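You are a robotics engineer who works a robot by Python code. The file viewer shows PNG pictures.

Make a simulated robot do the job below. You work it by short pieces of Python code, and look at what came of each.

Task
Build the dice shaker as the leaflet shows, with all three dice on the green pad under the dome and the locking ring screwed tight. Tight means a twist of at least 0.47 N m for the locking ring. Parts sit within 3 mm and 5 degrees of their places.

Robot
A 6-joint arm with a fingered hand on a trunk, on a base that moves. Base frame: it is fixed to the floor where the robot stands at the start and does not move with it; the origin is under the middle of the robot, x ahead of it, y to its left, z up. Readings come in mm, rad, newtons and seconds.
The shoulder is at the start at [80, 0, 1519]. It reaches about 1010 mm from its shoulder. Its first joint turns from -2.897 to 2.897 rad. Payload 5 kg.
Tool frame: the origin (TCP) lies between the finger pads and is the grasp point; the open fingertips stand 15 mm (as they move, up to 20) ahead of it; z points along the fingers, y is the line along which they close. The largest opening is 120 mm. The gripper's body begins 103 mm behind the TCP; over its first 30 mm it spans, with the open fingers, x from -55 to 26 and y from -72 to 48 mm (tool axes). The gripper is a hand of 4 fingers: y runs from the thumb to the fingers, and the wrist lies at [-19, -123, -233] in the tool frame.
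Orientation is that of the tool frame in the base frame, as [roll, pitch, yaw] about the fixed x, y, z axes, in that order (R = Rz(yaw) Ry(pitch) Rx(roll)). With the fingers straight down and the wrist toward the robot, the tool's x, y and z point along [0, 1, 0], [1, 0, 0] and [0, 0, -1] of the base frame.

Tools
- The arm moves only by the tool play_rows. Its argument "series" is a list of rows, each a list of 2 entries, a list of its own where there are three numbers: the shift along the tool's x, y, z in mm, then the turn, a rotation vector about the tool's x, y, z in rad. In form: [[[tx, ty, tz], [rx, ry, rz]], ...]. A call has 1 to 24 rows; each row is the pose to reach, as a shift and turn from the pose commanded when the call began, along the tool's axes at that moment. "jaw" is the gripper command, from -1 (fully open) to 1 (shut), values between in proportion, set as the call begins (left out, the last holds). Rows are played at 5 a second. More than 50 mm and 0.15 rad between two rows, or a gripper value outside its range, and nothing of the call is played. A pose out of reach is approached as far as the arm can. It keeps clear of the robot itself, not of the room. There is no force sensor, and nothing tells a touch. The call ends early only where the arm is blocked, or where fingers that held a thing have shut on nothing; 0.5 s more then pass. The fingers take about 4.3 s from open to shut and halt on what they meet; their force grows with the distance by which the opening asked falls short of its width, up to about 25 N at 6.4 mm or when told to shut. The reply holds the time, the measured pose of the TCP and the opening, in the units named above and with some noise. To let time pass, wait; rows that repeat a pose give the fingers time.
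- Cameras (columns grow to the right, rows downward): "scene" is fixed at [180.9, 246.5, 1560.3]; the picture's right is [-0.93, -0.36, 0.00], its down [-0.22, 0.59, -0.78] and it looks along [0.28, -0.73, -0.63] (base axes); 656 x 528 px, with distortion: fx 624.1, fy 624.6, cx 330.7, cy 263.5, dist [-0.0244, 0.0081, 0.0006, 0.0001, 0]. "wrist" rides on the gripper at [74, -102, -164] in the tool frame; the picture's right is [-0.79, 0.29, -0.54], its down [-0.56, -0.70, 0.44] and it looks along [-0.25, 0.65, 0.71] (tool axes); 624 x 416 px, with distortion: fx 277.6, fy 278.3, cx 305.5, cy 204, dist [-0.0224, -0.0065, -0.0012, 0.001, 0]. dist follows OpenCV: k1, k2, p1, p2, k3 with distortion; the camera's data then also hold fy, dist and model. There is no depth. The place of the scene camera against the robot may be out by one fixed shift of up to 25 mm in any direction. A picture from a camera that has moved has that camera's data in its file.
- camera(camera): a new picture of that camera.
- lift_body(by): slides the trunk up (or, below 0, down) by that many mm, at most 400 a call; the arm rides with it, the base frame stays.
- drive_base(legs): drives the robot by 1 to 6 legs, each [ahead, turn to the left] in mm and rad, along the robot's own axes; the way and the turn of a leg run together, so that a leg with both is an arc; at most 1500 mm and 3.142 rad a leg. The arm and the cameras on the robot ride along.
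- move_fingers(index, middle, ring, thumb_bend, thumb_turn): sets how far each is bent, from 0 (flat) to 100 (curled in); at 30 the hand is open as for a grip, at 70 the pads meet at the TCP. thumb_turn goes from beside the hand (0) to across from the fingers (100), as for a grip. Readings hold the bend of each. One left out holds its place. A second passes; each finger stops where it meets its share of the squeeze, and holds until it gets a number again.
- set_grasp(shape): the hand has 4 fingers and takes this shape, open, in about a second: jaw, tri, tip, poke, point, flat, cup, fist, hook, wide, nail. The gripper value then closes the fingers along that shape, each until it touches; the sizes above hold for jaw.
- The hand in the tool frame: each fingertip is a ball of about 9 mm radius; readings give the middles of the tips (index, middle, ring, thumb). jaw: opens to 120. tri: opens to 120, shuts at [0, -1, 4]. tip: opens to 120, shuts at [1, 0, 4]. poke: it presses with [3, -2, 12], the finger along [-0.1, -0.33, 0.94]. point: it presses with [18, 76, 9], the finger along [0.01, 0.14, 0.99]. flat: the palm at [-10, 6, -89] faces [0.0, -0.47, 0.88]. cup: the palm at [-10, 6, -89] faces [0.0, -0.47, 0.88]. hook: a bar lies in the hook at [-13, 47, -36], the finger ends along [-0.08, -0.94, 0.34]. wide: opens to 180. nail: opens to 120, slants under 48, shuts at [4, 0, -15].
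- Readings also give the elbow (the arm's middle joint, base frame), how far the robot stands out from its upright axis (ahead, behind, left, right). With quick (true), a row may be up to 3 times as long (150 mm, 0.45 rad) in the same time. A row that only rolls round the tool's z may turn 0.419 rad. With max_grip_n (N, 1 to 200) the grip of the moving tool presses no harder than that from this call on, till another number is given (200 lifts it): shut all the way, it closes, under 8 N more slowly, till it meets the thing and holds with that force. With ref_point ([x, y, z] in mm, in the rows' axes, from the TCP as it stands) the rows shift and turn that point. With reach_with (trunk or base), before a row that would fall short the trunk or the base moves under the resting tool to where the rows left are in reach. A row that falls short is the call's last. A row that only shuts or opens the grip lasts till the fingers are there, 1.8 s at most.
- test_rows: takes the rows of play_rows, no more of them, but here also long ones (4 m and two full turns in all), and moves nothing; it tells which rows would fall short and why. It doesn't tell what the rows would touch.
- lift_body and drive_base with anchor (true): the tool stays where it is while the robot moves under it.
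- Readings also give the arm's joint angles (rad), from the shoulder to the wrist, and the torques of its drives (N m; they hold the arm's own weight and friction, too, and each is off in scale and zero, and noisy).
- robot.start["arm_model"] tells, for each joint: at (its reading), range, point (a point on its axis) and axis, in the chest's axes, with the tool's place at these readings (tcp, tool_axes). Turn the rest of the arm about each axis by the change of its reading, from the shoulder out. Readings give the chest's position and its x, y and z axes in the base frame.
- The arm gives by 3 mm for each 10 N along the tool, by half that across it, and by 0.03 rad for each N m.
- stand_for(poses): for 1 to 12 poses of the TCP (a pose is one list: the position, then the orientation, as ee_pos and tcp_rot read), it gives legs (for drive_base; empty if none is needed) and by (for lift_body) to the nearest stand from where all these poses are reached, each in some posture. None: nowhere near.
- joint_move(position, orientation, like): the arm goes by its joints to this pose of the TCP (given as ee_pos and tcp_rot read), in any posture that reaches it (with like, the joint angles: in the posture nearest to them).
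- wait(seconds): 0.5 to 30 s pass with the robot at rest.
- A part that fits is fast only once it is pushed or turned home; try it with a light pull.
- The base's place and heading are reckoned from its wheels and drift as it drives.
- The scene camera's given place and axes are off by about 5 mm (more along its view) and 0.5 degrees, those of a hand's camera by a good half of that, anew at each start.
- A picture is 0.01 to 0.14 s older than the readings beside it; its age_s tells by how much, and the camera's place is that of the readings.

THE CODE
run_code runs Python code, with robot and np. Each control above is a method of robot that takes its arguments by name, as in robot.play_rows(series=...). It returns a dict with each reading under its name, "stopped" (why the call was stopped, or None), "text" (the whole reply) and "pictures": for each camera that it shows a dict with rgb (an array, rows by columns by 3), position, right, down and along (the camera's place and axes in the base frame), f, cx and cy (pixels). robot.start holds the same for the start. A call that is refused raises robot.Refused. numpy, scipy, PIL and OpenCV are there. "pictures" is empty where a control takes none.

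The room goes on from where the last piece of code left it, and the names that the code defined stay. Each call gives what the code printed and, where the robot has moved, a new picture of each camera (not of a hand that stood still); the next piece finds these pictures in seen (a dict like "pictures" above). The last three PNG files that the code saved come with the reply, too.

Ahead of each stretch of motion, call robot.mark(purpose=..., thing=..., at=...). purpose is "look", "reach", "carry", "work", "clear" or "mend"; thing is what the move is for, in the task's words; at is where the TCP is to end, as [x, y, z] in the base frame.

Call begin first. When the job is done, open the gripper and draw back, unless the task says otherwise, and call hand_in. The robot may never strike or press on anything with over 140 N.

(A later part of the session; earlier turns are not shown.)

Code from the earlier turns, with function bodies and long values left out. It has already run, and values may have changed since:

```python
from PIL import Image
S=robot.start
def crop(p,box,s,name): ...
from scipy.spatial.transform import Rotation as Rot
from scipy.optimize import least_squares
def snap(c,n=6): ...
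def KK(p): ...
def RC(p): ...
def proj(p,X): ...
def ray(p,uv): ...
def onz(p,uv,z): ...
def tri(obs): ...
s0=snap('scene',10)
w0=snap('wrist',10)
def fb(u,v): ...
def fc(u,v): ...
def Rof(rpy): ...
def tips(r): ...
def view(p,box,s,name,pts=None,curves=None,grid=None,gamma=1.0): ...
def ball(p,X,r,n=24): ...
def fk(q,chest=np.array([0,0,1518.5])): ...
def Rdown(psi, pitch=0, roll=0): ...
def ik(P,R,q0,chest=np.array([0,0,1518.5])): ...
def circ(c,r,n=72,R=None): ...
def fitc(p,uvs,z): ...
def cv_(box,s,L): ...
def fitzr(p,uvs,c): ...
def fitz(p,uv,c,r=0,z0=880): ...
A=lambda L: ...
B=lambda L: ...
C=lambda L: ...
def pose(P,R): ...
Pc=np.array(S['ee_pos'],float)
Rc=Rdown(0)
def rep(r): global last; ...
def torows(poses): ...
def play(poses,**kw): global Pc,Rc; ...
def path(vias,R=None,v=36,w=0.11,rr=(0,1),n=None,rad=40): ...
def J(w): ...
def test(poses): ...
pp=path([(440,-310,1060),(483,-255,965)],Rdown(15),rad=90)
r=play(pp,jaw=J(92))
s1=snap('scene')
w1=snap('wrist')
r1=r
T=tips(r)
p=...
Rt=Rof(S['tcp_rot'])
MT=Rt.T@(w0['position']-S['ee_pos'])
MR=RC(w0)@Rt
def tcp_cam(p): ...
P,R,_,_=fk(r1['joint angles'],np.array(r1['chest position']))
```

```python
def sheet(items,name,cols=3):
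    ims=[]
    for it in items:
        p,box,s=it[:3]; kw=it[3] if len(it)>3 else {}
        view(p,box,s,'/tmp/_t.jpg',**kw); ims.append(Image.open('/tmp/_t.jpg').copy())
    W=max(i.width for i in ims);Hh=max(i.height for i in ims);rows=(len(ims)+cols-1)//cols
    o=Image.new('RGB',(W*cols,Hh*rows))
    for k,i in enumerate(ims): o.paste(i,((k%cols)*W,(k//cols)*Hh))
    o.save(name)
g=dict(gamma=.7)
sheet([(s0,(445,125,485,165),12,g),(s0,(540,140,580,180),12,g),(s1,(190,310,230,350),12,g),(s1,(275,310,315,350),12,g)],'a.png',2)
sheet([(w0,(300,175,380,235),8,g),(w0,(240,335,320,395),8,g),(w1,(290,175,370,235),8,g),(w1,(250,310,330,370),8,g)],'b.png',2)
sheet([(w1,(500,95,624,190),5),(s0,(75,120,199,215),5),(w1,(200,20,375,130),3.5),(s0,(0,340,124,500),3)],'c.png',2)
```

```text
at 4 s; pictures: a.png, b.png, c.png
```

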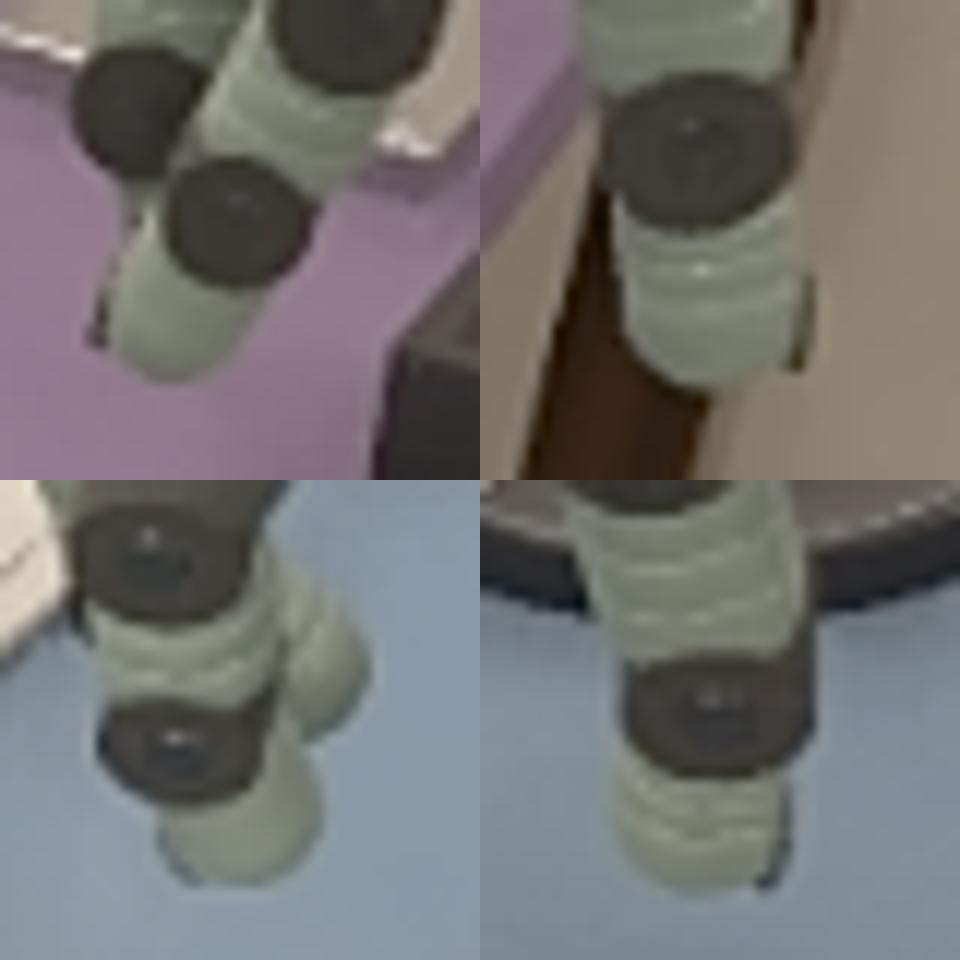

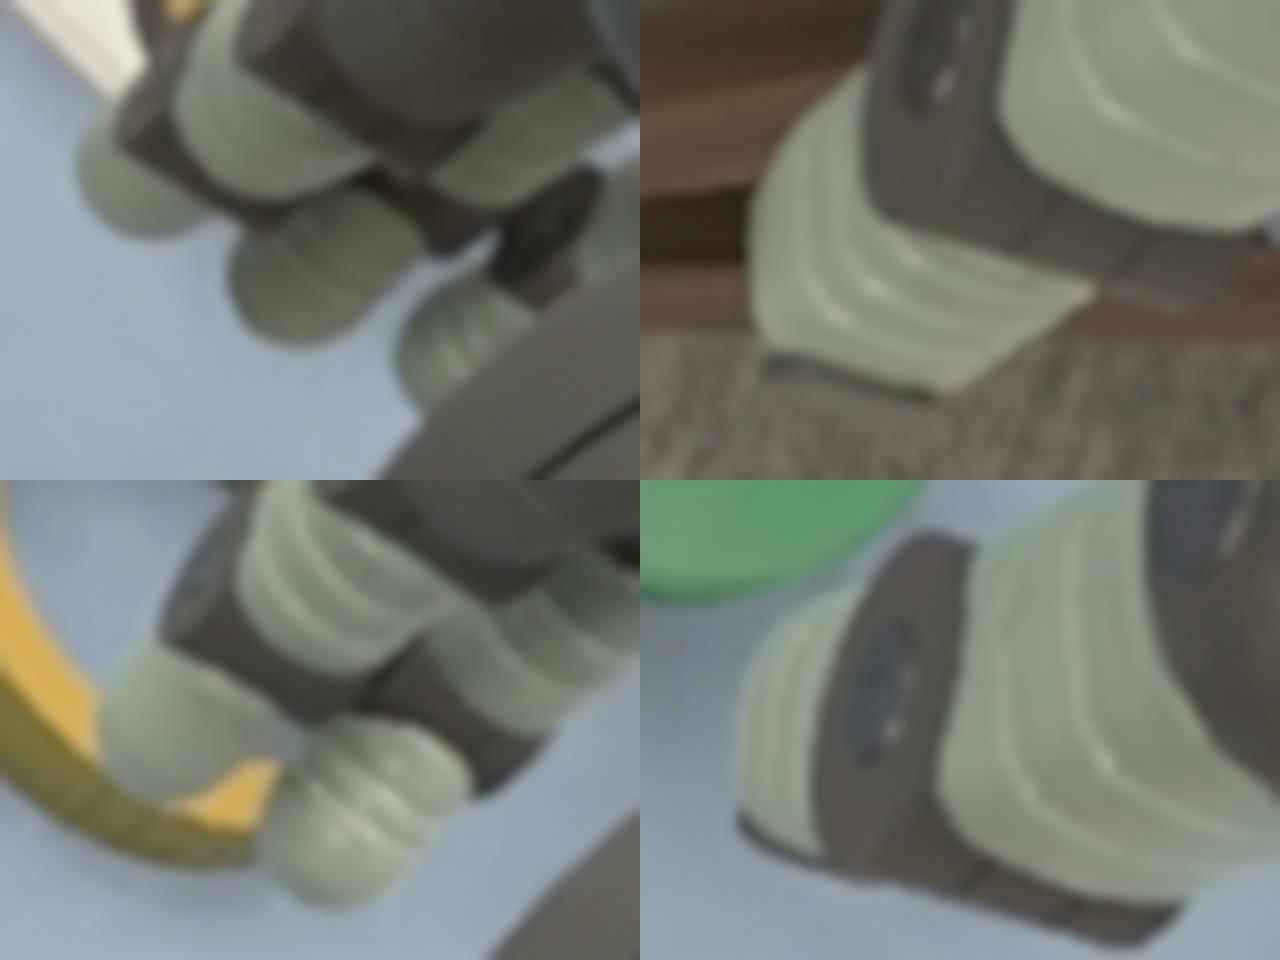

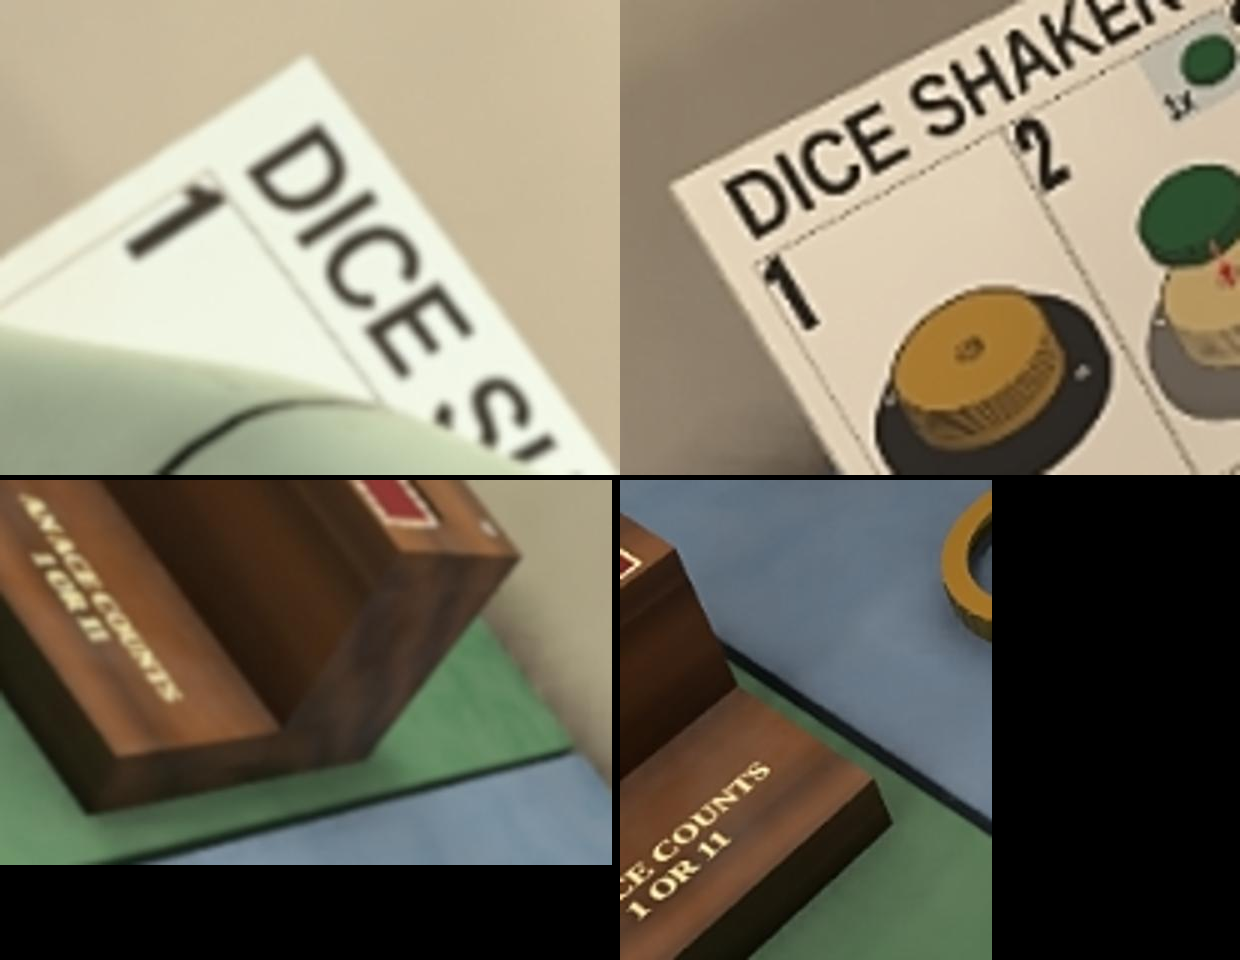

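```python
def px(x0,y0,s,u,v): return (x0+u/s-.5,y0+v/s-.5)
def blob(p,uv,rad=2.6,sign=1):
    g=p['f32'][...,1:].mean(2)*sign; u,v=uv
    for i in range(6):
        yy,xx=np.mgrid[int(v)-6:int(v)+8,int(u)-6:int(u)+8]; yy=np.clip(yy,0,g.shape[0]-1)
        m=np.clip(rad+.5-np.hypot(xx-u,yy-v),0,1); a=g[yy,xx]; lo=a[m>0].min(); hi=a[m>0].max(); w=np.clip(a-(lo+.3*(hi-lo)),0,None)*m
        u=(w*xx).sum()/w.sum();v=(w*yy).sum()/w.sum()
    return (u,v)
VW={0:S,1:r1}
OB={}
OB['hole']={'s':px(245,245,10,495,337),0:px(100,20,6,865,774),1:px(330,290,8,651,857)}
OB['screw']={'s':px(245,245,10,294,635),0:px(100,20,6,712,689),1:px(330,290,8,291,511)}
OB['pad']={'s':px(95,320,6,955,322),0:px(100,20,6,216,398),1:px(140,200,7,827,596)}
OB['ring']={'s':px(95,320,6,292,245),0:px(100,20,6,467,182)}
for i,(a,b) in enumerate([((853,688),(212,236)),((849,663),(265,247)),((885,681),(199,284)),((858,713),(157,224)),((822,693),(224,189))]):
    OB['d1_%d'%i]={'s':blob(s0,px(95,320,6,*a),1.8),1:blob(w1,px(140,200,7,*b))}
OB['d2']={'s':blob(s0,fb(887,569),1.4),0:blob(w0,px(100,20,6,347,928),1.4)}
OB['leafBL']={'s':px(95,320,6,553,40),0:px(100,20,6,677,405)}
OB['leafTL']={'s':px(75,120,5,51,186),1:px(500,95,5,307,54)}
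OB['leafTR']={'s':(263.5,64.3),0:(445.8,122)}
OB['D']={'s':px(75,120,5,102,180),1:px(500,95,5,319,122)}
OB['b1']={'s':px(0,340,3,254,300),1:px(200,20,3.5,114,277)}
OB['b2']={'s':px(0,340,3,272,342),1:px(200,20,3.5,89,335)}
OB['b3']={'s':px(0,340,3,57,68),1:px(200,20,3.5,397,71)}
OB['b4']={'s':px(0,340,3,117,205),1:px(200,20,3.5,279,251)}
FT=[(0,'s',0,px(445,125,12,174,318)),(0,'s',3,px(540,140,12,230,308)),(1,'s',0,px(190,310,12,243,332)),(1,'s',3,px(275,310,12,218,332)),
    (0,'w',0,px(300,175,8,148,171)),(0,'w',1,px(300,175,8,298,280)),(0,'w',2,px(300,175,8,462,356)),(1,'w',0,px(290,175,8,168,255)),(1,'w',1,px(290,175,8,329,360))]
MT0=np.array([74,-102,-164.])
def mk(p,pos,Rm):
    q=dict(p);q['position']=np.array(pos);q['right'],q['down'],q['along']=Rm;return q
def rv(x): return Rot.from_rotvec(x).as_matrix()
def BA(show=True,sp=2.0):
    global CAL,PT,DV
    names=list(OB);vs=list(VW)
    def unpack(x):
        sc=mk(s0,s0['position']+x[:3],RC(s0)@rv(x[3:6]/1000).T);cams={'s':sc};tp={}
        for i,k in enumerate(vs):
            d=x[12+6*i:18+6*i];P=np.array(VW[k]['ee_pos'])+d[:3];R=rv(d[3:]/1000)@Rof(VW[k]['tcp_rot']);tp[k]=(P,R)
            cams[k]=mk(w0,P+R@(MT0+x[6:9]),MR@rv(x[9:12]/1000).T@R.T)
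        return cams,tp,x[12+6*len(vs):].reshape(-1,3)
    def res(x):
        cams,tp,X=unpack(x);o=[x[:3]/15,x[3:6]/8,x[6:9]/2,x[9:12]/4]
        for i in range(len(vs)): o.append(x[12+6*i:18+6*i]/np.array([sp]*3+[2.5]*3))
        for n,P in zip(names,X):
            for k,uv in OB[n].items(): o.append((proj(cams[k],P)[0]-uv)/.35)
        for k,c,f,uv in FT:
            P,R=tp[k];o.append((proj(cams['s' if c=='s' else k],P+R@VW[k]['fingertips'][f])[0]-uv)/.8)
        return np.concatenate(o)
    x=np.zeros(12+6*len(vs)+3*len(names));cams,_,_=unpack(x)
    x[12+6*len(vs):]=np.concatenate([tri([(cams[k],uv) for k,uv in OB[n].items()])[0] for n in names])
    s=least_squares(res,x,loss='soft_l1',f_scale=1.5);x=s.x;cams,tp,X=unpack(x);CAL=x[:12];PT=dict(zip(names,X));DV={k:x[12+6*i:18+6*i] for i,k in enumerate(vs)}
    if show:
        print('cal',CAL,'cost',s.cost);print(DV)
        for n in names: print(n,PT[n],[ (proj(cams[k],PT[n])[0]-uv).round(1).tolist() for k,uv in OB[n].items()])
        print('tips',(s.fun[-2*len(FT):]*.8).reshape(-1,2).round(1).tolist())
    return cams
cams=BA()
```

```text
cal [-4.32 14.74 -2.68 -4.38  4.93 -1.28  1.72 -0.69 -0.98  0.14  1.08  0.84] cost 14.36245849071038
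{0: array([ 0.58, -0.51, -1.62, -0.94, -0.12, -0.01]), 1: array([-0.51,  0.28,  1.69,  0.78,  0.21, -0.3 ])}
hole [ 511.93 -460.35  888.48] [[0.0, 0.1], [0.0, -0.0], [0.0, 0.0]]
screw [ 523.85 -403.51  866.67] [[-0.2, -0.1], [0.1, -0.1], [-0.1, 0.2]]
pad [ 482.48 -251.81  886.47] [[0.7, 0.1], [-0.2, 0.3], [0.2, -0.4]]
ring [ 652.12 -225.83  872.02] [[0.1, 0.2], [0.3, -0.2]]
d1_0 [ 464.89 -161.44  870.16] [[-0.1, -0.1], [-0.1, 0.1]]
d1_1 [ 468.77 -166.91  870.33] [[-0.1, -0.0], [-0.0, 0.0]]
d1_2 [ 459.39 -165.39  870.07] [[-0.1, -0.1], [-0.1, 0.1]]
d1_3 [ 460.99 -155.95  870.22] [[-0.1, -0.1], [-0.1, 0.1]]
d1_4 [ 470.3  -157.53  870.34] [[-0.0, -0.0], [-0.0, 0.0]]
d2 [ 369.33 -376.01  871.4 ] [[-0.0, -0.0], [-0.0, 0.0]]
leafBL [ 640.58 -324.43  856.6 ] [[-0.1, -0.2], [-0.2, 0.1]]
leafTL [ 786.45 -355.29 1116.28] [[0.2, -0.4], [-0.2, -0.1]]
leafTR [ 698.14 -763.17 1117.7 ] [[-0.0, 0.0], [0.0, -0.0]]
D [ 781.74 -369.86 1110.79] [[-0.1, 0.2], [0.1, 0.0]]
b1 [636.17 -74.35 885.23] [[0.0, 0.0], [0.0, -0.0]]
b2 [636.8  -75.17 853.92] [[-0.2, -0.2], [-0.3, 0.1]]
b3 [722.87 -92.56 976.36] [[0.1, 0.2], [0.2, -0.0]]
b4 [723.96 -92.42 886.23] [[0.1, 0.3], [0.4, -0.1]]
tips [[-0.0, 0.0], [0.3, -0.2], [-0.2, -0.1], [0.2, 0.0], [0.2, 0.4], [-0.3, 0.1], [0.3, 1.3], [0.5, -1.2], [-1.6, -0.7]]
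at 4 s; pictures: none, as the robot has not moved
```

```python
def sc_(p): return mk(p,p['position']+CAL[:3],RC(p)@rv(CAL[3:6]/1000).T)
def wc_(p,r,d=np.zeros(3)):
    R=Rof(r['tcp_rot']);return mk(p,np.array(r['ee_pos'])+d+R@(MT0+CAL[6:9]),MR@rv(CAL[9:12]/1000).T@R.T)
SN={0:(s0,w0),1:(s1,w1)}; RR={0:S,1:r1}
def look(n=6):
    k=max(SN)+1; SN[k]=(snap('scene',n),snap('wrist',n)); RR[k]=last
    P,R=tcp_cam(SN[k][1]); print('view',k,'cam-derived minus ee',P-last['ee_pos'],Rot.from_matrix(R@Rof(last['tcp_rot']).T).as_rotvec()*1000)
    return k
robot.mark(purpose='reach',thing='green pad',at=[483.4,-251.8,887.5])
r=play(path([(483.4,-251.8,887.5)],n=5),jaw=J(86))
k=look(); s,w=sc_(SN[k][0]),wc_(SN[k][1],r,DV[1][:3])
T=tips(r)+DV[1][:3]; print(T)
cs=[circ(PT['pad'],34.2),circ(PT['pad']-[0,0,8],34.2)]
view(s,(190,320,320,420),8,'a.png',proj(s,T),[proj(s,c) for c in cs])
view(w,(220,170,400,370),5,'b.png',proj(w,T),[proj(w,c) for c in cs])
```

```text
t 5.9 stop None pos [481.2, -252.0, 886.2] err [-2.2 -0.2 -1.3] rot err mrad [-0.7  2.5  3.4] w 87.5
  tips [[10.9, 51.5, 5.3], [-12.4, 51.3, 5.0], [-33.4, -7.3, -65.2], [-0.1, -53.0, 4.5]] bend [41.0, 41.0, 95.0, 41.0, 99.0]
  q [0.812, 0.093, 0.0, 1.599, 0.567, -1.382, -1.096] tau [0.42, 15.99, -0.85, 8.89, 1.06, 0.72, 0.21] chest [-0.5, 0.7, 1518.5] out [571.0, 296.0, 338.0, 363.0]
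view 2 cam-derived minus ee [0.19 0.04 1.25] [-0.76  0.71  0.39]
[[ 527.52 -227.7   882.45]
 [ 533.44 -250.24  882.75]
 [ 482.57 -285.82  953.1 ]
 [ 429.56 -265.71  883.52]]
at 6 s; pictures: scene, wrist, a.png, b.png
```

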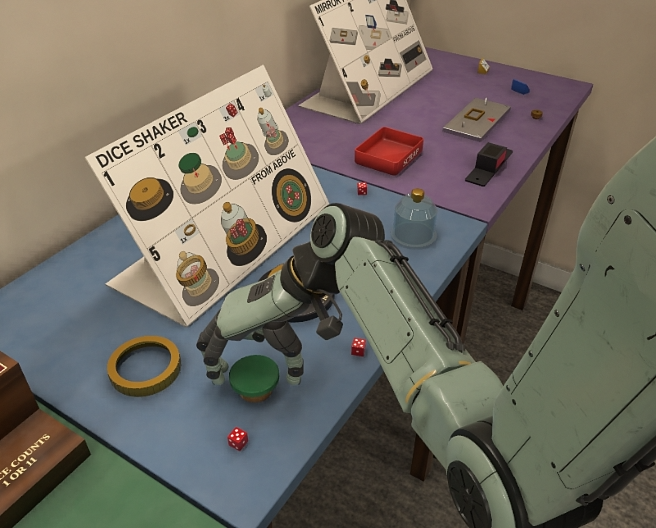

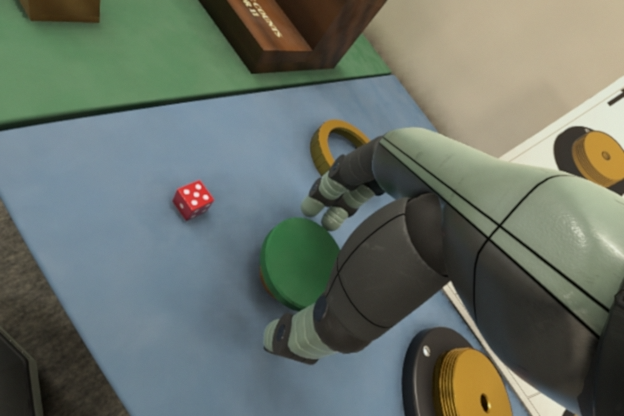

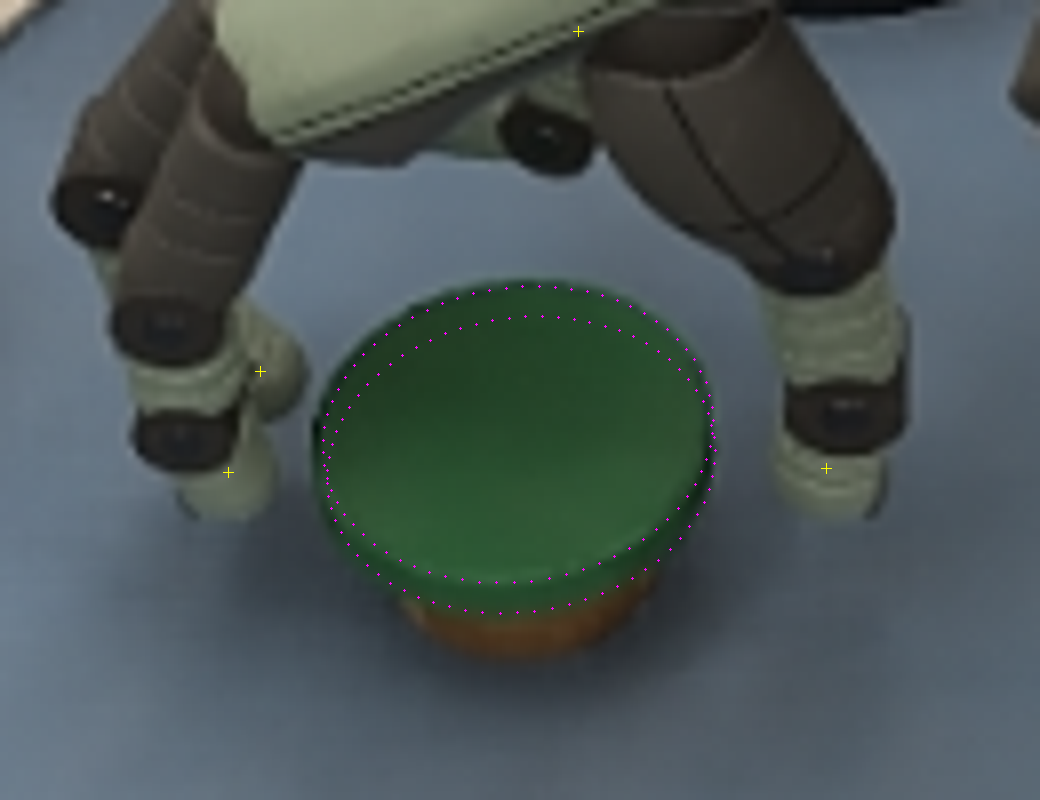

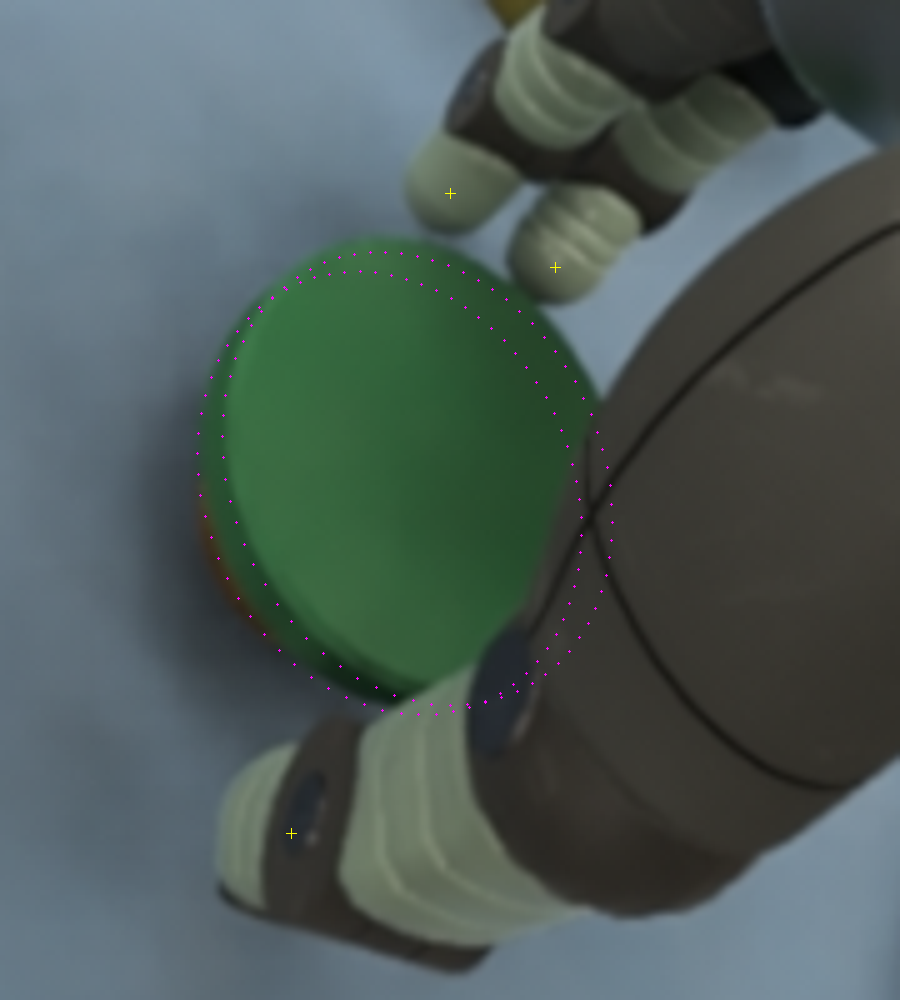

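```python
from scipy.ndimage import map_coordinates, gaussian_filter
from scipy.spatial import ConvexHull
def hull(p,X):
    uv=proj(p,X);h=ConvexHull(uv);return uv[h.vertices],h.equations
def edges(p,poly,chan,L=4,n=90,thr=4,sign=-1):
    poly=np.vstack([poly,poly[:1]]);s=np.r_[0,np.cumsum(np.linalg.norm(np.diff(poly,axis=0),axis=1))]
    t=np.linspace(0,s[-1],n,endpoint=False);Q=np.c_[np.interp(t,s,poly[:,0]),np.interp(t,s,poly[:,1])]
    Tg=np.roll(Q,-1,0)-np.roll(Q,1,0);N=np.c_[Tg[:,1],-Tg[:,0]];N/=np.linalg.norm(N,axis=1)[:,None]
    if np.mean(np.sum(N*(Q-Q.mean(0)),1))<0:N=-N
    g=gaussian_filter(chan(p['f32']),.5);d=np.arange(-L,L+.01,.1);o=[]
    for q,nn in zip(Q,N):
        if not(3<q[0]<g.shape[1]-4 and 3<q[1]<g.shape[0]-4):continue
        f=lambda e:map_coordinates(g,[q[1]+e*nn[1],q[0]+e*nn[0]],order=1)
        gr=sign*(f(d+.8)-f(d-.8));i=gr.argmax()
        if gr[i]>thr and 0<i<len(d)-1:
            m=(np.abs(d-d[i])<1.2);ww=np.clip(gr-.6*gr[i],0,None)*m;o.append(q+nn*(ww@d)/ww.sum())
    return np.array(o)
GREEN=lambda a:a[...,1]-.5*(a[...,0]+a[...,2])
GOLD=lambda a:a[...,0]-a[...,2]
def padmodel(x,r=None,h=None):
    r=r or PR;h=h or PH;R=rv(np.r_[x[3:5],0]) if len(x)>=5 else np.eye(3)
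    return np.vstack([circ(x[:3]+R@[0,0,-dz],rr,90,R) for dz,rr in((0,r-.8),(.8,r),(h,r))])
def sdist(p,X,E):
    _,eq=hull(p,X);return (E@eq[:,:2].T+eq[:,2]).max(1)
def fitsil(cs,model,x0,chan,prior=None,it=3,thr=5,L=5):
    x=np.array(x0,float)
    for j in range(it):
        Es=[edges(c,hull(c,model(x))[0],chan,L=L if j==0 else 2.2,thr=thr) for c in cs]
        f=lambda x:np.concatenate([sdist(c,model(x),E) for c,E in zip(cs,Es)]+([prior(x)] if prior else []))
        s=least_squares(f,x,loss='cauchy',f_scale=1. if j==0 else .3,x_scale='jac');x=s.x
    print('fit',x.round(3).tolist(),'n',[len(E) for E in Es],'med',np.median(np.abs(s.fun)).round(2));return x
def addview(k,names,rad=2.6):
    VW[k]=RR[k];w=wc_(SN[k][1],RR[k],DV[1][:3])
    for n in names:
        uv=proj(w,PT[n])[0];OB[n][k]=blob(w,uv,rad if n.startswith('d') else 6,-1 if n=='hole' else 1);print(n,uv,np.array(OB[n][k]))
addview(2,['d1_0','d1_1','d1_2','d1_3','d1_4','screw','hole'])
FT+=[(2,'w',0,px(220,170,5,449,189)),(2,'w',1,px(220,170,5,554,260)),(2,'s',0,px(190,320,8,229,473)),(2,'s',3,px(190,320,8,828,470))]
OB.pop('pad');cams=BA(False);print(CAL,DV,PT['hole'],PT['d1_0'])
def withimg(c,p): return mk(p,c['position'],RC(c))
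cs=[withimg(cams['s'],s0)]+[withimg(cams[k],SN[k][1]) for k in (0,1,2)]
x=fitsil(cs,lambda x:padmodel(x[:3],x[3],x[4]),[483,-252,887,34.5,8],GREEN);PR,PH=x[3:];PAD0=x[:3]
print('pad in tool',Rof(last['tcp_rot']).T@(PAD0-last['ee_pos']-DV[2][:3]))
```

```text
d1_0 [195.74 196.22] [195.93 194.2 ]
d1_1 [205.11 198.84] [205.32 196.72]
d1_2 [193.81 204.32] [193.95 202.24]
d1_3 [186.13 193.39] [186.14 191.42]
d1_4 [197.58 188.46] [197.85 186.4 ]
screw [425.81 351.24] [425.46 350.84]
hole [484.27 403.08] [483.5  402.21]
[-3.96 15.13 -2.54 -4.26  5.31 -1.41  1.63 -1.02 -1.05  0.53  0.64  0.87] {0: array([ 0.79, -0.64, -1.82, -0.14,  0.05, -1.07]), 1: array([-0.1 ,  0.59,  1.2 ,  1.76,  0.34, -0.74]), 2: array([-0.6 , -0.18,  0.49, -1.9 , -0.41,  1.41])} [ 512.39 -460.91  887.27] [ 465.07 -161.3   869.67]
fit [484.005, -252.339, 886.964, 34.791, 9.988] n [90, 88, 90, 61] med 0.15
pad in tool [-1.05  3.25 -0.28]
at 6 s; pictures: none, as the robot has not moved
```

```python
P=Pc+Rc@[-0.7,3.5,-0.7]
r=play([(P,Rc)]*5,jaw=J(56),max_grip_n=14)
def tool(k,d=None):
    return np.array(RR[k]['ee_pos'])+(DV[2][:3] if d is None else d),Rof(RR[k]['tcp_rot'])
def padlook(x0,d=None):
    k=look();d=DV[2][:3] if d is None else d
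    s,w=sc_(SN[k][0]),wc_(SN[k][1],RR[k],d)
    x=fitsil([s,w],padmodel,x0,GREEN);P,R=tool(k,d)
    print('pad in tool',R.T@(x[:3]-P),'tilt deg',np.degrees(x[3:]))
    c=proj(s,x[:3])[0].astype(int);T=tips(RR[k])+d
    sheet([(s,(c[0]-60,c[1]-50,c[0]+60,c[1]+70),6,dict(pts=proj(s,T),curves=[hull(s,padmodel(x))[0][::2]],gamma=.75)),(w,(230,180,410,360),4,dict(pts=proj(w,T),curves=[hull(w,padmodel(x))[0][::2]],gamma=.75))],'a.png',2)
    return k,x
k,x=padlook(np.r_[PAD0,0,0])
```

```text
t 7.4 stop None pos [485.3, -250.9, 887.4] err [-1.66  0.67 -0.8 ] rot err mrad [-2.6  2.   3.4] w 62.5
  tips [[11.0, 40.4, 4.2], [-11.7, 39.2, 5.0], [-31.9, -8.5, -71.8], [1.5, -43.3, 3.2]] bend [49.0, 50.0, 98.0, 49.0, 100.0]
  q [0.803, 0.098, 0.0, 1.595, 0.565, -1.377, -1.089] tau [-0.09, 16.61, -0.64, 8.77, 1.07, 0.7, 0.24] chest [-0.5, 0.8, 1518.5] out [569.0, 296.0, 338.0, 362.0]
view 3 cam-derived minus ee [0.38 2.01 0.15] [-0.28 -2.53 -0.39]
fit [483.947, -250.67, 887.806, 0.009, 0.01] n [85, 54] med 0.13
pad in tool [ 0.59 -0.62  0.09] tilt deg [0.51 0.55]
at 7 s; pictures: scene, wrist, a.png
```

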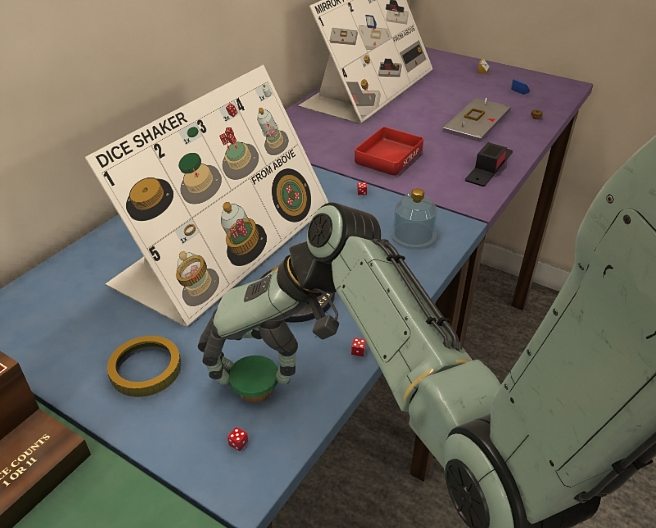

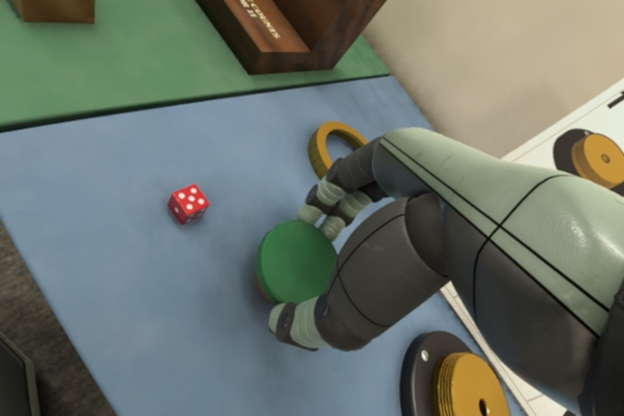

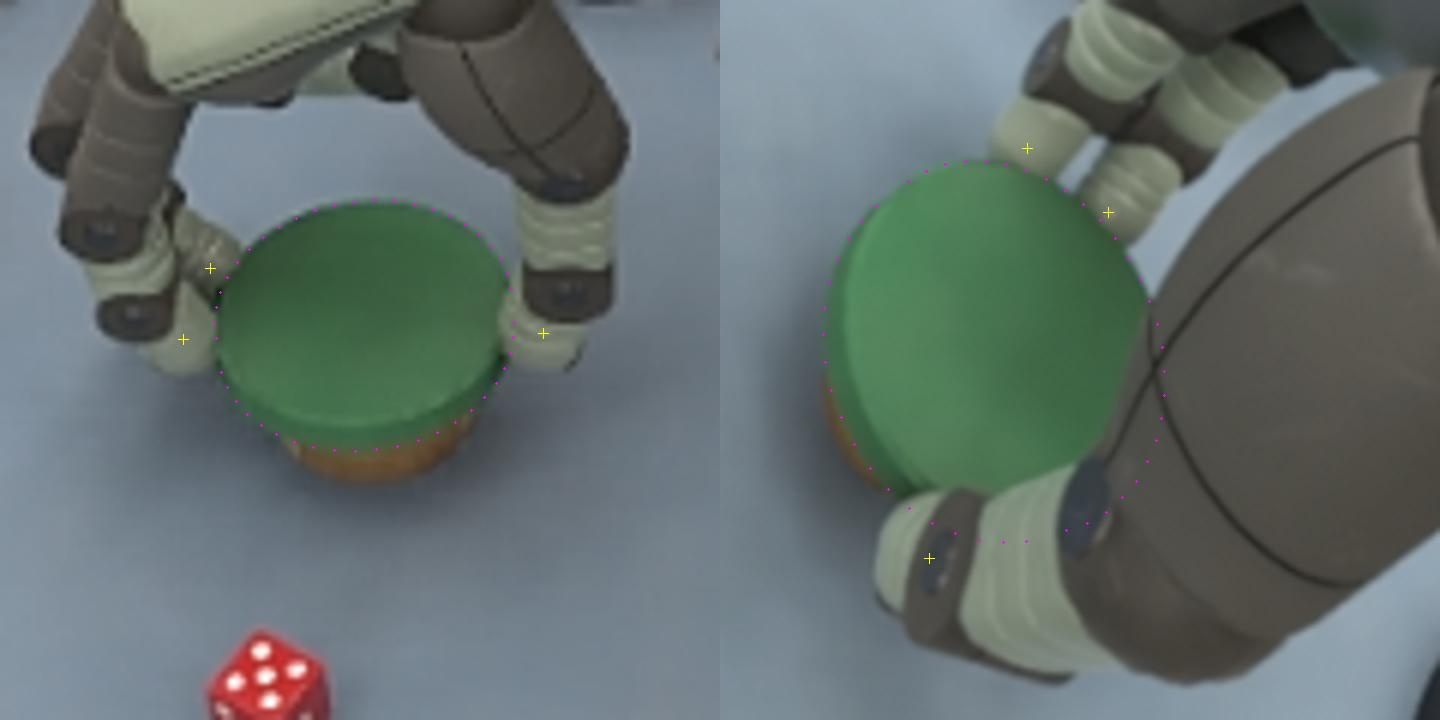

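```python
cs=[withimg(cams['s'],s0)]+[withimg(cams[k],SN[k][1]) for k in (0,1,2)]
xb=fitsil(cs,lambda x:circ(x[:3],x[3],120),[512.3,-461,888,44],GOLD,thr=25,L=3);BOSS=xb[:3];BR=xb[3]
robot.mark(purpose='carry',thing='green pad',at=[512,-461,902])
r=play(path([(Pc[0],Pc[1],950),(513.5,-460.5,950),(513.5,-460.5,929)],v=26,rad=25))
k,x=padlook(np.r_[np.array(r['ee_pos']),0,0])
```

```text
fit [512.33, -461.322, 887.465, 44.601] n [70, 86, 41, 36] med 0.15
t 10.7 stop None pos [510.8, -461.0, 927.7] err [-2.7 -0.5 -1.3] rot err mrad [-2.6  2.   3.4] w 62.2
  tips [[11.0, 40.4, 4.2], [-11.7, 39.2, 5.0], [-33.0, -4.6, -78.5], [0.1, -43.7, 3.4]] bend [49.0, 50.0, 100.0, 49.0, 100.0]
  q [1.014, 0.606, 0.0, 0.942, 0.625, -1.377, -1.349] tau [-0.36, 27.5, -0.82, 8.74, 1.15, 0.4, 0.25] chest [-0.5, 0.6, 1518.5] out [596.0, 296.0, 338.0, 569.0]
view 4 cam-derived minus ee [0.93 1.75 0.45] [ 1.88 -2.44  1.24]
fit [511.404, -461.301, 926.034, 0.016, 0.015] n [87, 55] med 0.27
pad in tool [-0.43  1.14  2.16] tilt deg [0.92 0.84]
at 11 s; pictures: scene, wrist, a.png
```

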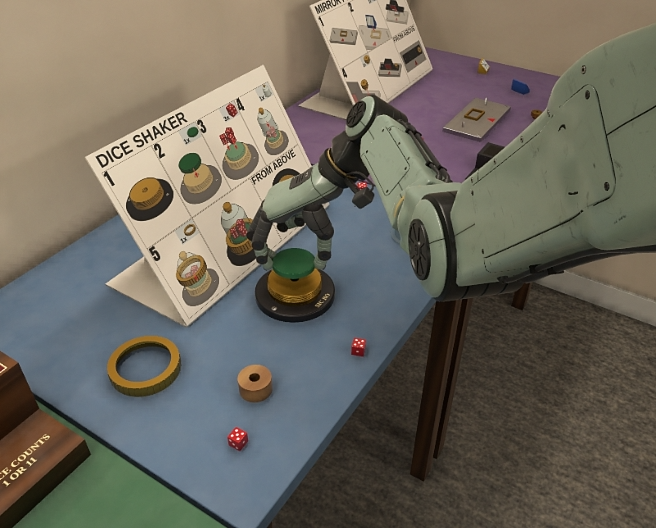

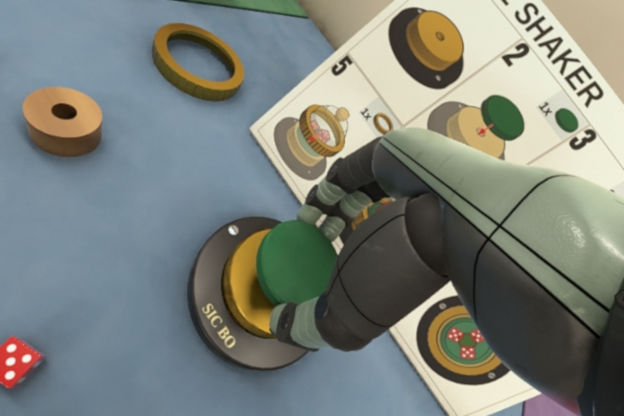

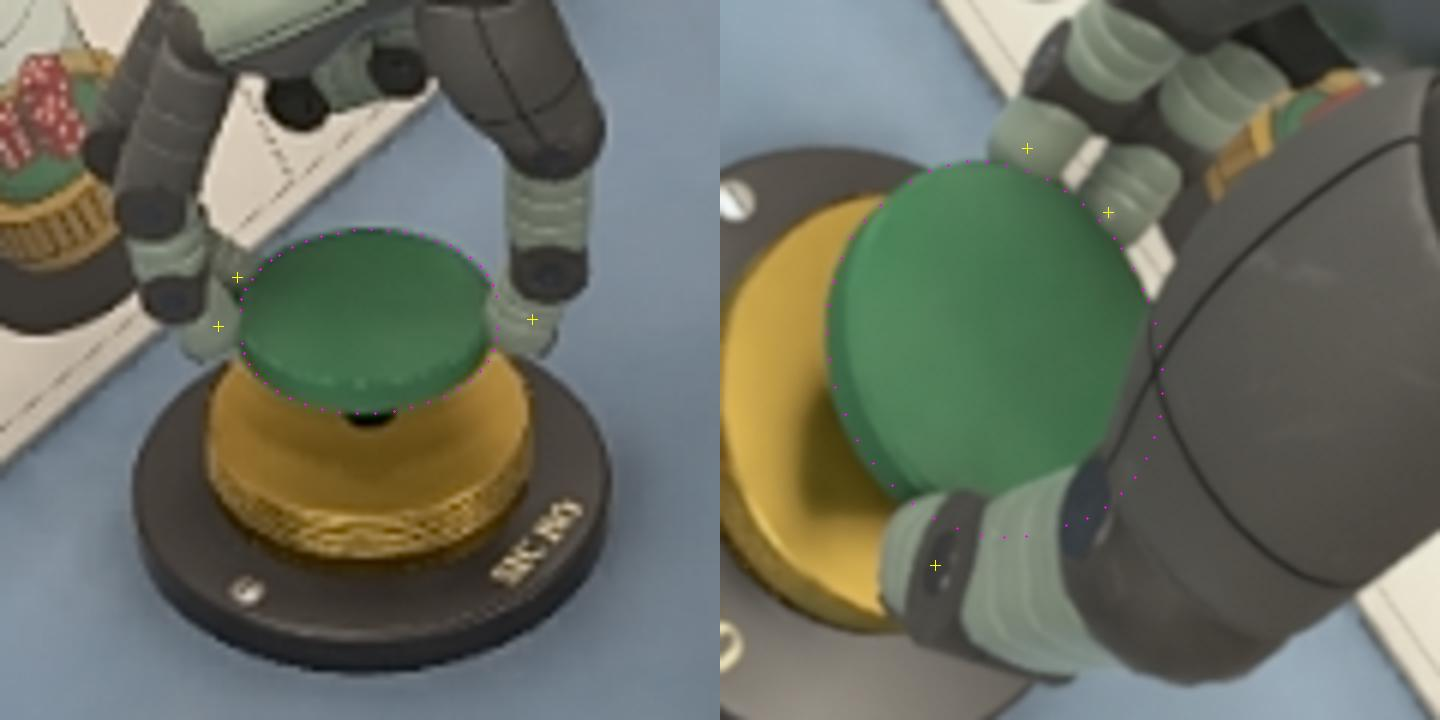

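```python
GREEN=lambda a:a[...,1]-.7*a[...,0]-.3*a[...,2]
NBLUE=lambda a:a[...,0]-a[...,2]
DARK=lambda a:-a[...,2]
def cyl(c,r,h,R=None):
    R=np.eye(3) if R is None else R
    return np.vstack([circ(c,r,120,R),circ(np.array(c)+R@[0,0,-h],r,120,R)])
VW[4]=RR[4];w=wc_(SN[4][1],RR[4])
OB['screw'][4]=blob(w,proj(w,PT['screw'])[0],7)
print(proj(w,PT['d2']),proj(w,PT['leafBL']),proj(w,PT['screw']),OB['screw'][4])
cs=[withimg(cams['s'],s0)]+[withimg(cams[k],SN[k][1]) for k in (0,1,2)]
xf=fitsil(cs,lambda x:cyl(x[:3],x[3],x[4]),[512.3,-461,865,66,12],DARK,thr=25,L=3)
xr=fitsil(cs,lambda x:cyl(x[:3],x[3],x[4]),[652,-226,872,51.5,18],NBLUE,thr=25,L=3)
sheet([(w,(0,325,60,395),8),(w,(230,100,290,170),8),(w,(400,280,530,400),4.5)],'a.png',3)
```

```text
[[ 12.62 356.5 ]] [[248.66 127.18]] [[233.27 228.15]] (np.float64(232.11439303052336), np.float64(230.25553501859662))
fit [512.278, -461.331, 864.593, 67.216, 12.628] n [84, 90, 27, 32] med 0.16
fit [653.848, -226.607, 870.582, 51.52, 18.353] n [77, 86, 58, 39] med 0.12
at 11 s; pictures: a.png
```

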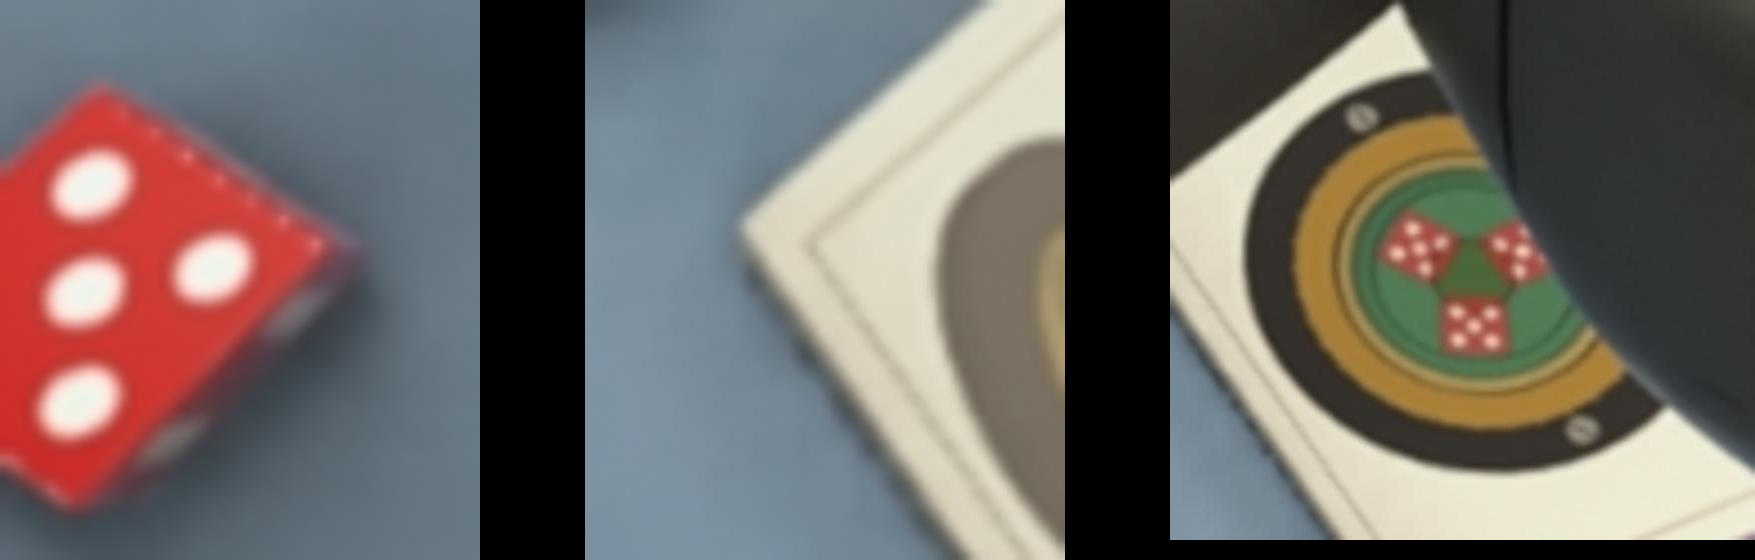

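```python
OB['d2'][4]=blob(w,px(0,325,8,85,292),7);OB['leafBL'][4]=px(230,100,8,738-585,226)
cams=BA(False);print(CAL,DV)
cs=[withimg(cams['s'],s0)]+[withimg(cams[k],SN[k][1]) for k in (0,1,2,4)]
xb=fitsil(cs,lambda x:circ(x[:3],x[3],120),xb,GOLD,thr=25,L=3);BOSS=xb[:3];BR=xb[3]
xf=fitsil(cs,lambda x:cyl(x[:3],x[3],x[4]),xf,DARK,thr=25,L=3)
xr=fitsil(cs,lambda x:cyl(x[:3],x[3],x[4]),xr,NBLUE,thr=25,L=3)
x=fitsil(cs[:4],lambda x:padmodel(x[:3],x[3],x[4]),[483,-252,887,34.5,10],GREEN);PR,PH=x[3:]
FIX={'foot':(cyl(xf[:3],xf[3],xf[4]),DARK),'ring':(cyl(xr[:3],xr[3],xr[4]),NBLUE),'boss':(circ(BOSS,BR,120),GOLD)}
def locate(k,names=('foot','ring'),pts=()):
    p,r=SN[k][1],RR[k]
    def cam(d):
        R=rv(d[3:]/1000)@Rof(r['tcp_rot']);P=np.array(r['ee_pos'])+d[:3]
        return mk(p,P+R@(MT0+CAL[6:9]),MR@rv(CAL[9:12]/1000).T@R.T),P,R
    d=np.zeros(6)
    for j in range(3):
        c=cam(d)[0];Es=[(FIX[n][0],edges(c,hull(c,FIX[n][0])[0],FIX[n][1],L=5 if j==0 else 2.2,thr=20)) for n in names];Es=[e for e in Es if len(e[1])>5]
        f=lambda d:np.concatenate([sdist(cam(d)[0],X,E) for X,E in Es]+[3*(proj(cam(d)[0],X)[0]-uv) for X,uv in pts]+[d/np.array([2,2,2,2.5,2.5,2.5])*.1]*16)
        s=least_squares(f,d,loss='cauchy',f_scale=1 if j==0 else .3);d=s.x
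    print('locate',d,'n',[len(e[1]) for e in Es],'med',np.median(np.abs(s.fun[:-96])).round(2));return cam(d)
w,P,R=locate(4);s=sc_(SN[4][0])
x=fitsil([s,w],padmodel,np.r_[P,0,0],GREEN);print(R.T@(x[:3]-P))
x3=fitsil([s,w],padmodel,P,GREEN);print(R.T@(x3[:3]-P))
print('peg tip vs hole',x[:3]+rv(np.r_[x[3:],0])@[0,0,-25]-BOSS, x3-BOSS)
```

```text
[-4.   14.76 -2.6  -4.15  5.3  -2.03  1.65 -0.87 -1.09  0.94  0.89  1.38] {0: array([ 0.27, -0.77, -1.83,  0.01, -0.43, -0.78]), 1: array([-0.56,  0.23,  1.22,  1.98,  0.2 , -1.06]), 2: array([-1.08, -0.52,  0.57, -1.89, -0.36,  1.15]), 4: array([ 1.52,  0.84, -0.08, -0.39,  0.73,  0.01])}
fit [511.944, -461.595, 887.473, 44.51] n [70, 86, 40, 36, 38] med 0.16
fit [511.762, -461.618, 864.666, 67.218, 12.561] n [85, 90, 27, 32, 53] med 0.16
fit [653.402, -227.061, 870.538, 51.548, 18.113] n [78, 86, 58, 39, 75] med 0.13
fit [483.436, -252.54, 887.309, 34.72, 9.905] n [90, 89, 90, 60] med 0.17
locate [ 1.47  0.79 -0.45  0.47 -0.42  0.42] n [56, 86] med 0.08
fit [511.137, -460.192, 927.311, 0.021, 0.002] n [90, 55] med 0.16
[ 0.31 -1.09 -0.06]
fit [511.361, -460.092, 927.149] n [90, 54] med 0.29
[ 0.35 -0.85  0.1 ]
peg tip vs hole [-0.85  1.94 14.84] [-0.58  1.5  39.68]
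at 11 s; pictures: none, as the robot has not moved
```

```python
def padlook2():
    k=look();w,P,R=locate(k);s=sc_(SN[k][0])
    x=fitsil([s,w],padmodel,np.r_[P,0,0],GREEN);print('in tool',R.T@(x[:3]-P),'top vs boss',x[:3]-BOSS,'peg',x[:3]+rv(np.r_[x[3:],0])@[0,0,-25]-BOSS,'tilt',np.degrees(x[3:]))
    c=proj(s,x[:3])[0].astype(int);T=P+np.array(RR[k]['fingertips'])@R.T
    sheet([(s,(c[0]-60,c[1]-50,c[0]+60,c[1]+70),6,dict(pts=proj(s,T),curves=[hull(s,padmodel(x))[0][::2]],gamma=.75)),(w,(200,180,400,380),3.6,dict(pts=proj(w,T),curves=[hull(w,padmodel(x))[0][::2]],gamma=.75))],'a.png',2)
    return k,x
r=play(path([Pc+[0.8,-1.6,-8]],rv([-0.015,0,0])@Rc,n=2))
k,x=padlook2()
```

```text
t 11.3 stop None pos [512.4, -463.7, 919.7] err [-1.9 -1.6 -1.3] rot err mrad [6.6 0.4 4.4] w 62.2
  tips [[11.0, 40.4, 4.2], [-11.7, 39.2, 5.0], [-33.0, -4.6, -78.5], [0.1, -43.7, 3.4]] bend [49.0, 50.0, 100.0, 49.0, 100.0]
  q [1.014, 0.609, 0.0, 0.916, 0.628, -1.353, -1.367] tau [-0.13, 27.89, -0.84, 8.46, 1.2, 0.41, 0.27] chest [-0.4, 0.4, 1518.5] out [596.0, 296.0, 338.0, 568.0]
view 5 cam-derived minus ee [ 1.6   2.39 -1.37] [-1.02 -1.78 -1.75]
locate [ 0.21  2.09  0.4  -0.58 -0.43 -0.18] n [57, 83] med 0.08
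fit [511.585, -461.577, 920.009, 0.01, -0.004] n [90, 55] med 0.15
in tool [ 0.31 -0.98  0.09] top vs boss [-0.36  0.02 32.54] peg [-0.26  0.26  7.54] tilt [ 0.55 -0.22]
at 11 s; pictures: scene, wrist, a.png
```

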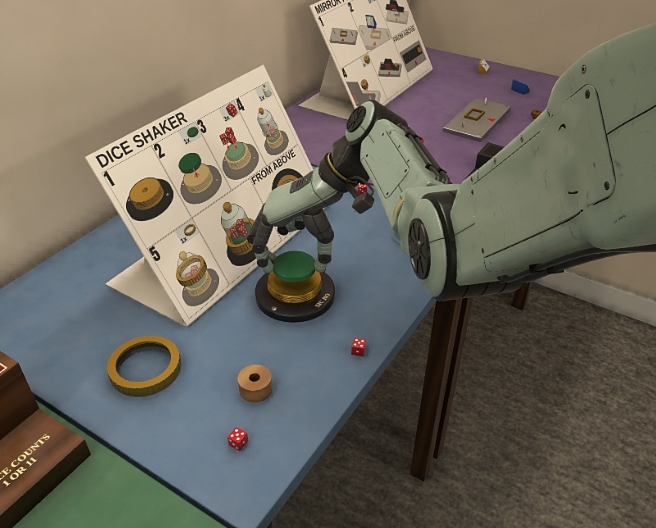

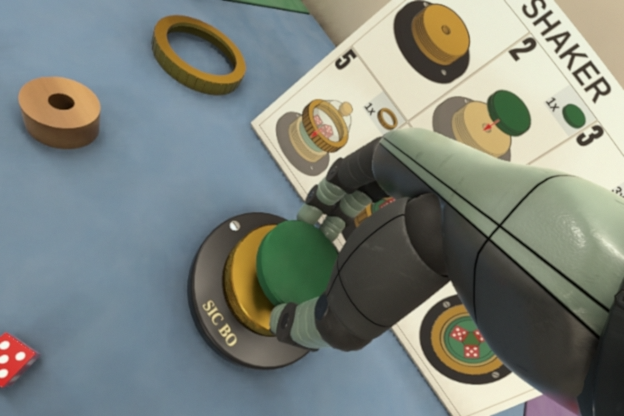

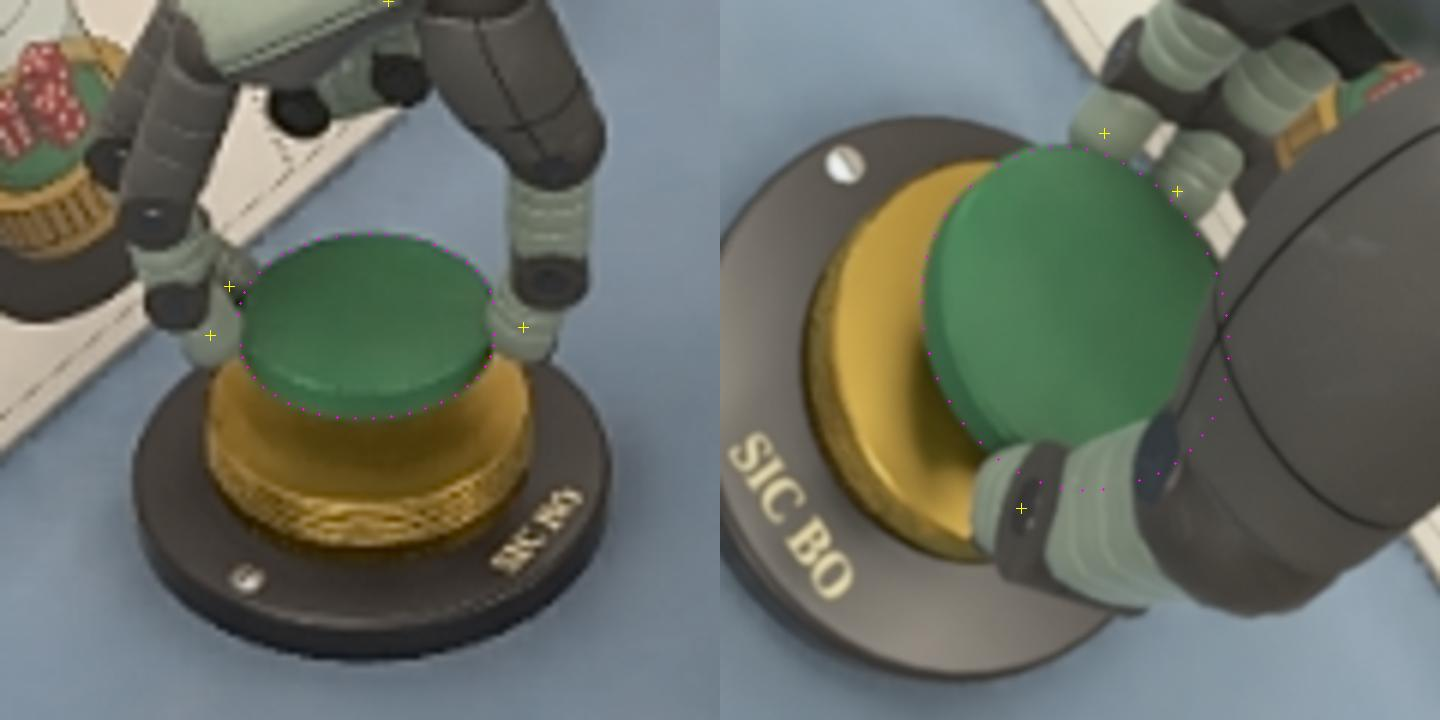

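```python
r=play(path([Pc+[0.3,-0.1,-19]],n=5))
k,x=padlook2()
```

```text
t 12.6 stop None pos [514.6, -463.4, 900.3] err [ 0.  -1.2 -1.7] rot err mrad [ 7.1 -1.5  4.4] w 62.2
  tips [[11.0, 40.4, 4.2], [-11.7, 39.2, 5.0], [-33.0, -4.6, -78.5], [0.1, -43.7, 3.4]] bend [50.0, 50.0, 100.0, 49.0, 100.0]
  q [1.012, 0.628, 0.0, 0.826, 0.639, -1.293, -1.41] tau [0.13, 27.5, -0.63, 8.74, 1.21, 0.42, 0.2] chest [-0.6, 0.6, 1518.5] out [598.0, 296.0, 338.0, 568.0]
view 6 cam-derived minus ee [-0.77  3.04  1.52] [-2.47 -0.23 -0.07]
locate [-0.39  1.37  1.4  -1.47  1.4  -0.81] n [58, 76] med 0.08
fit [512.68, -462.076, 902.138, 0.018, 0.01] n [90, 54] med 0.17
in tool [ 0.35 -1.49 -0.44] top vs boss [ 0.74 -0.48 14.66] peg [  0.48  -0.03 -10.33] tilt [1.04 0.58]
at 13 s; pictures: scene, wrist, a.png
```

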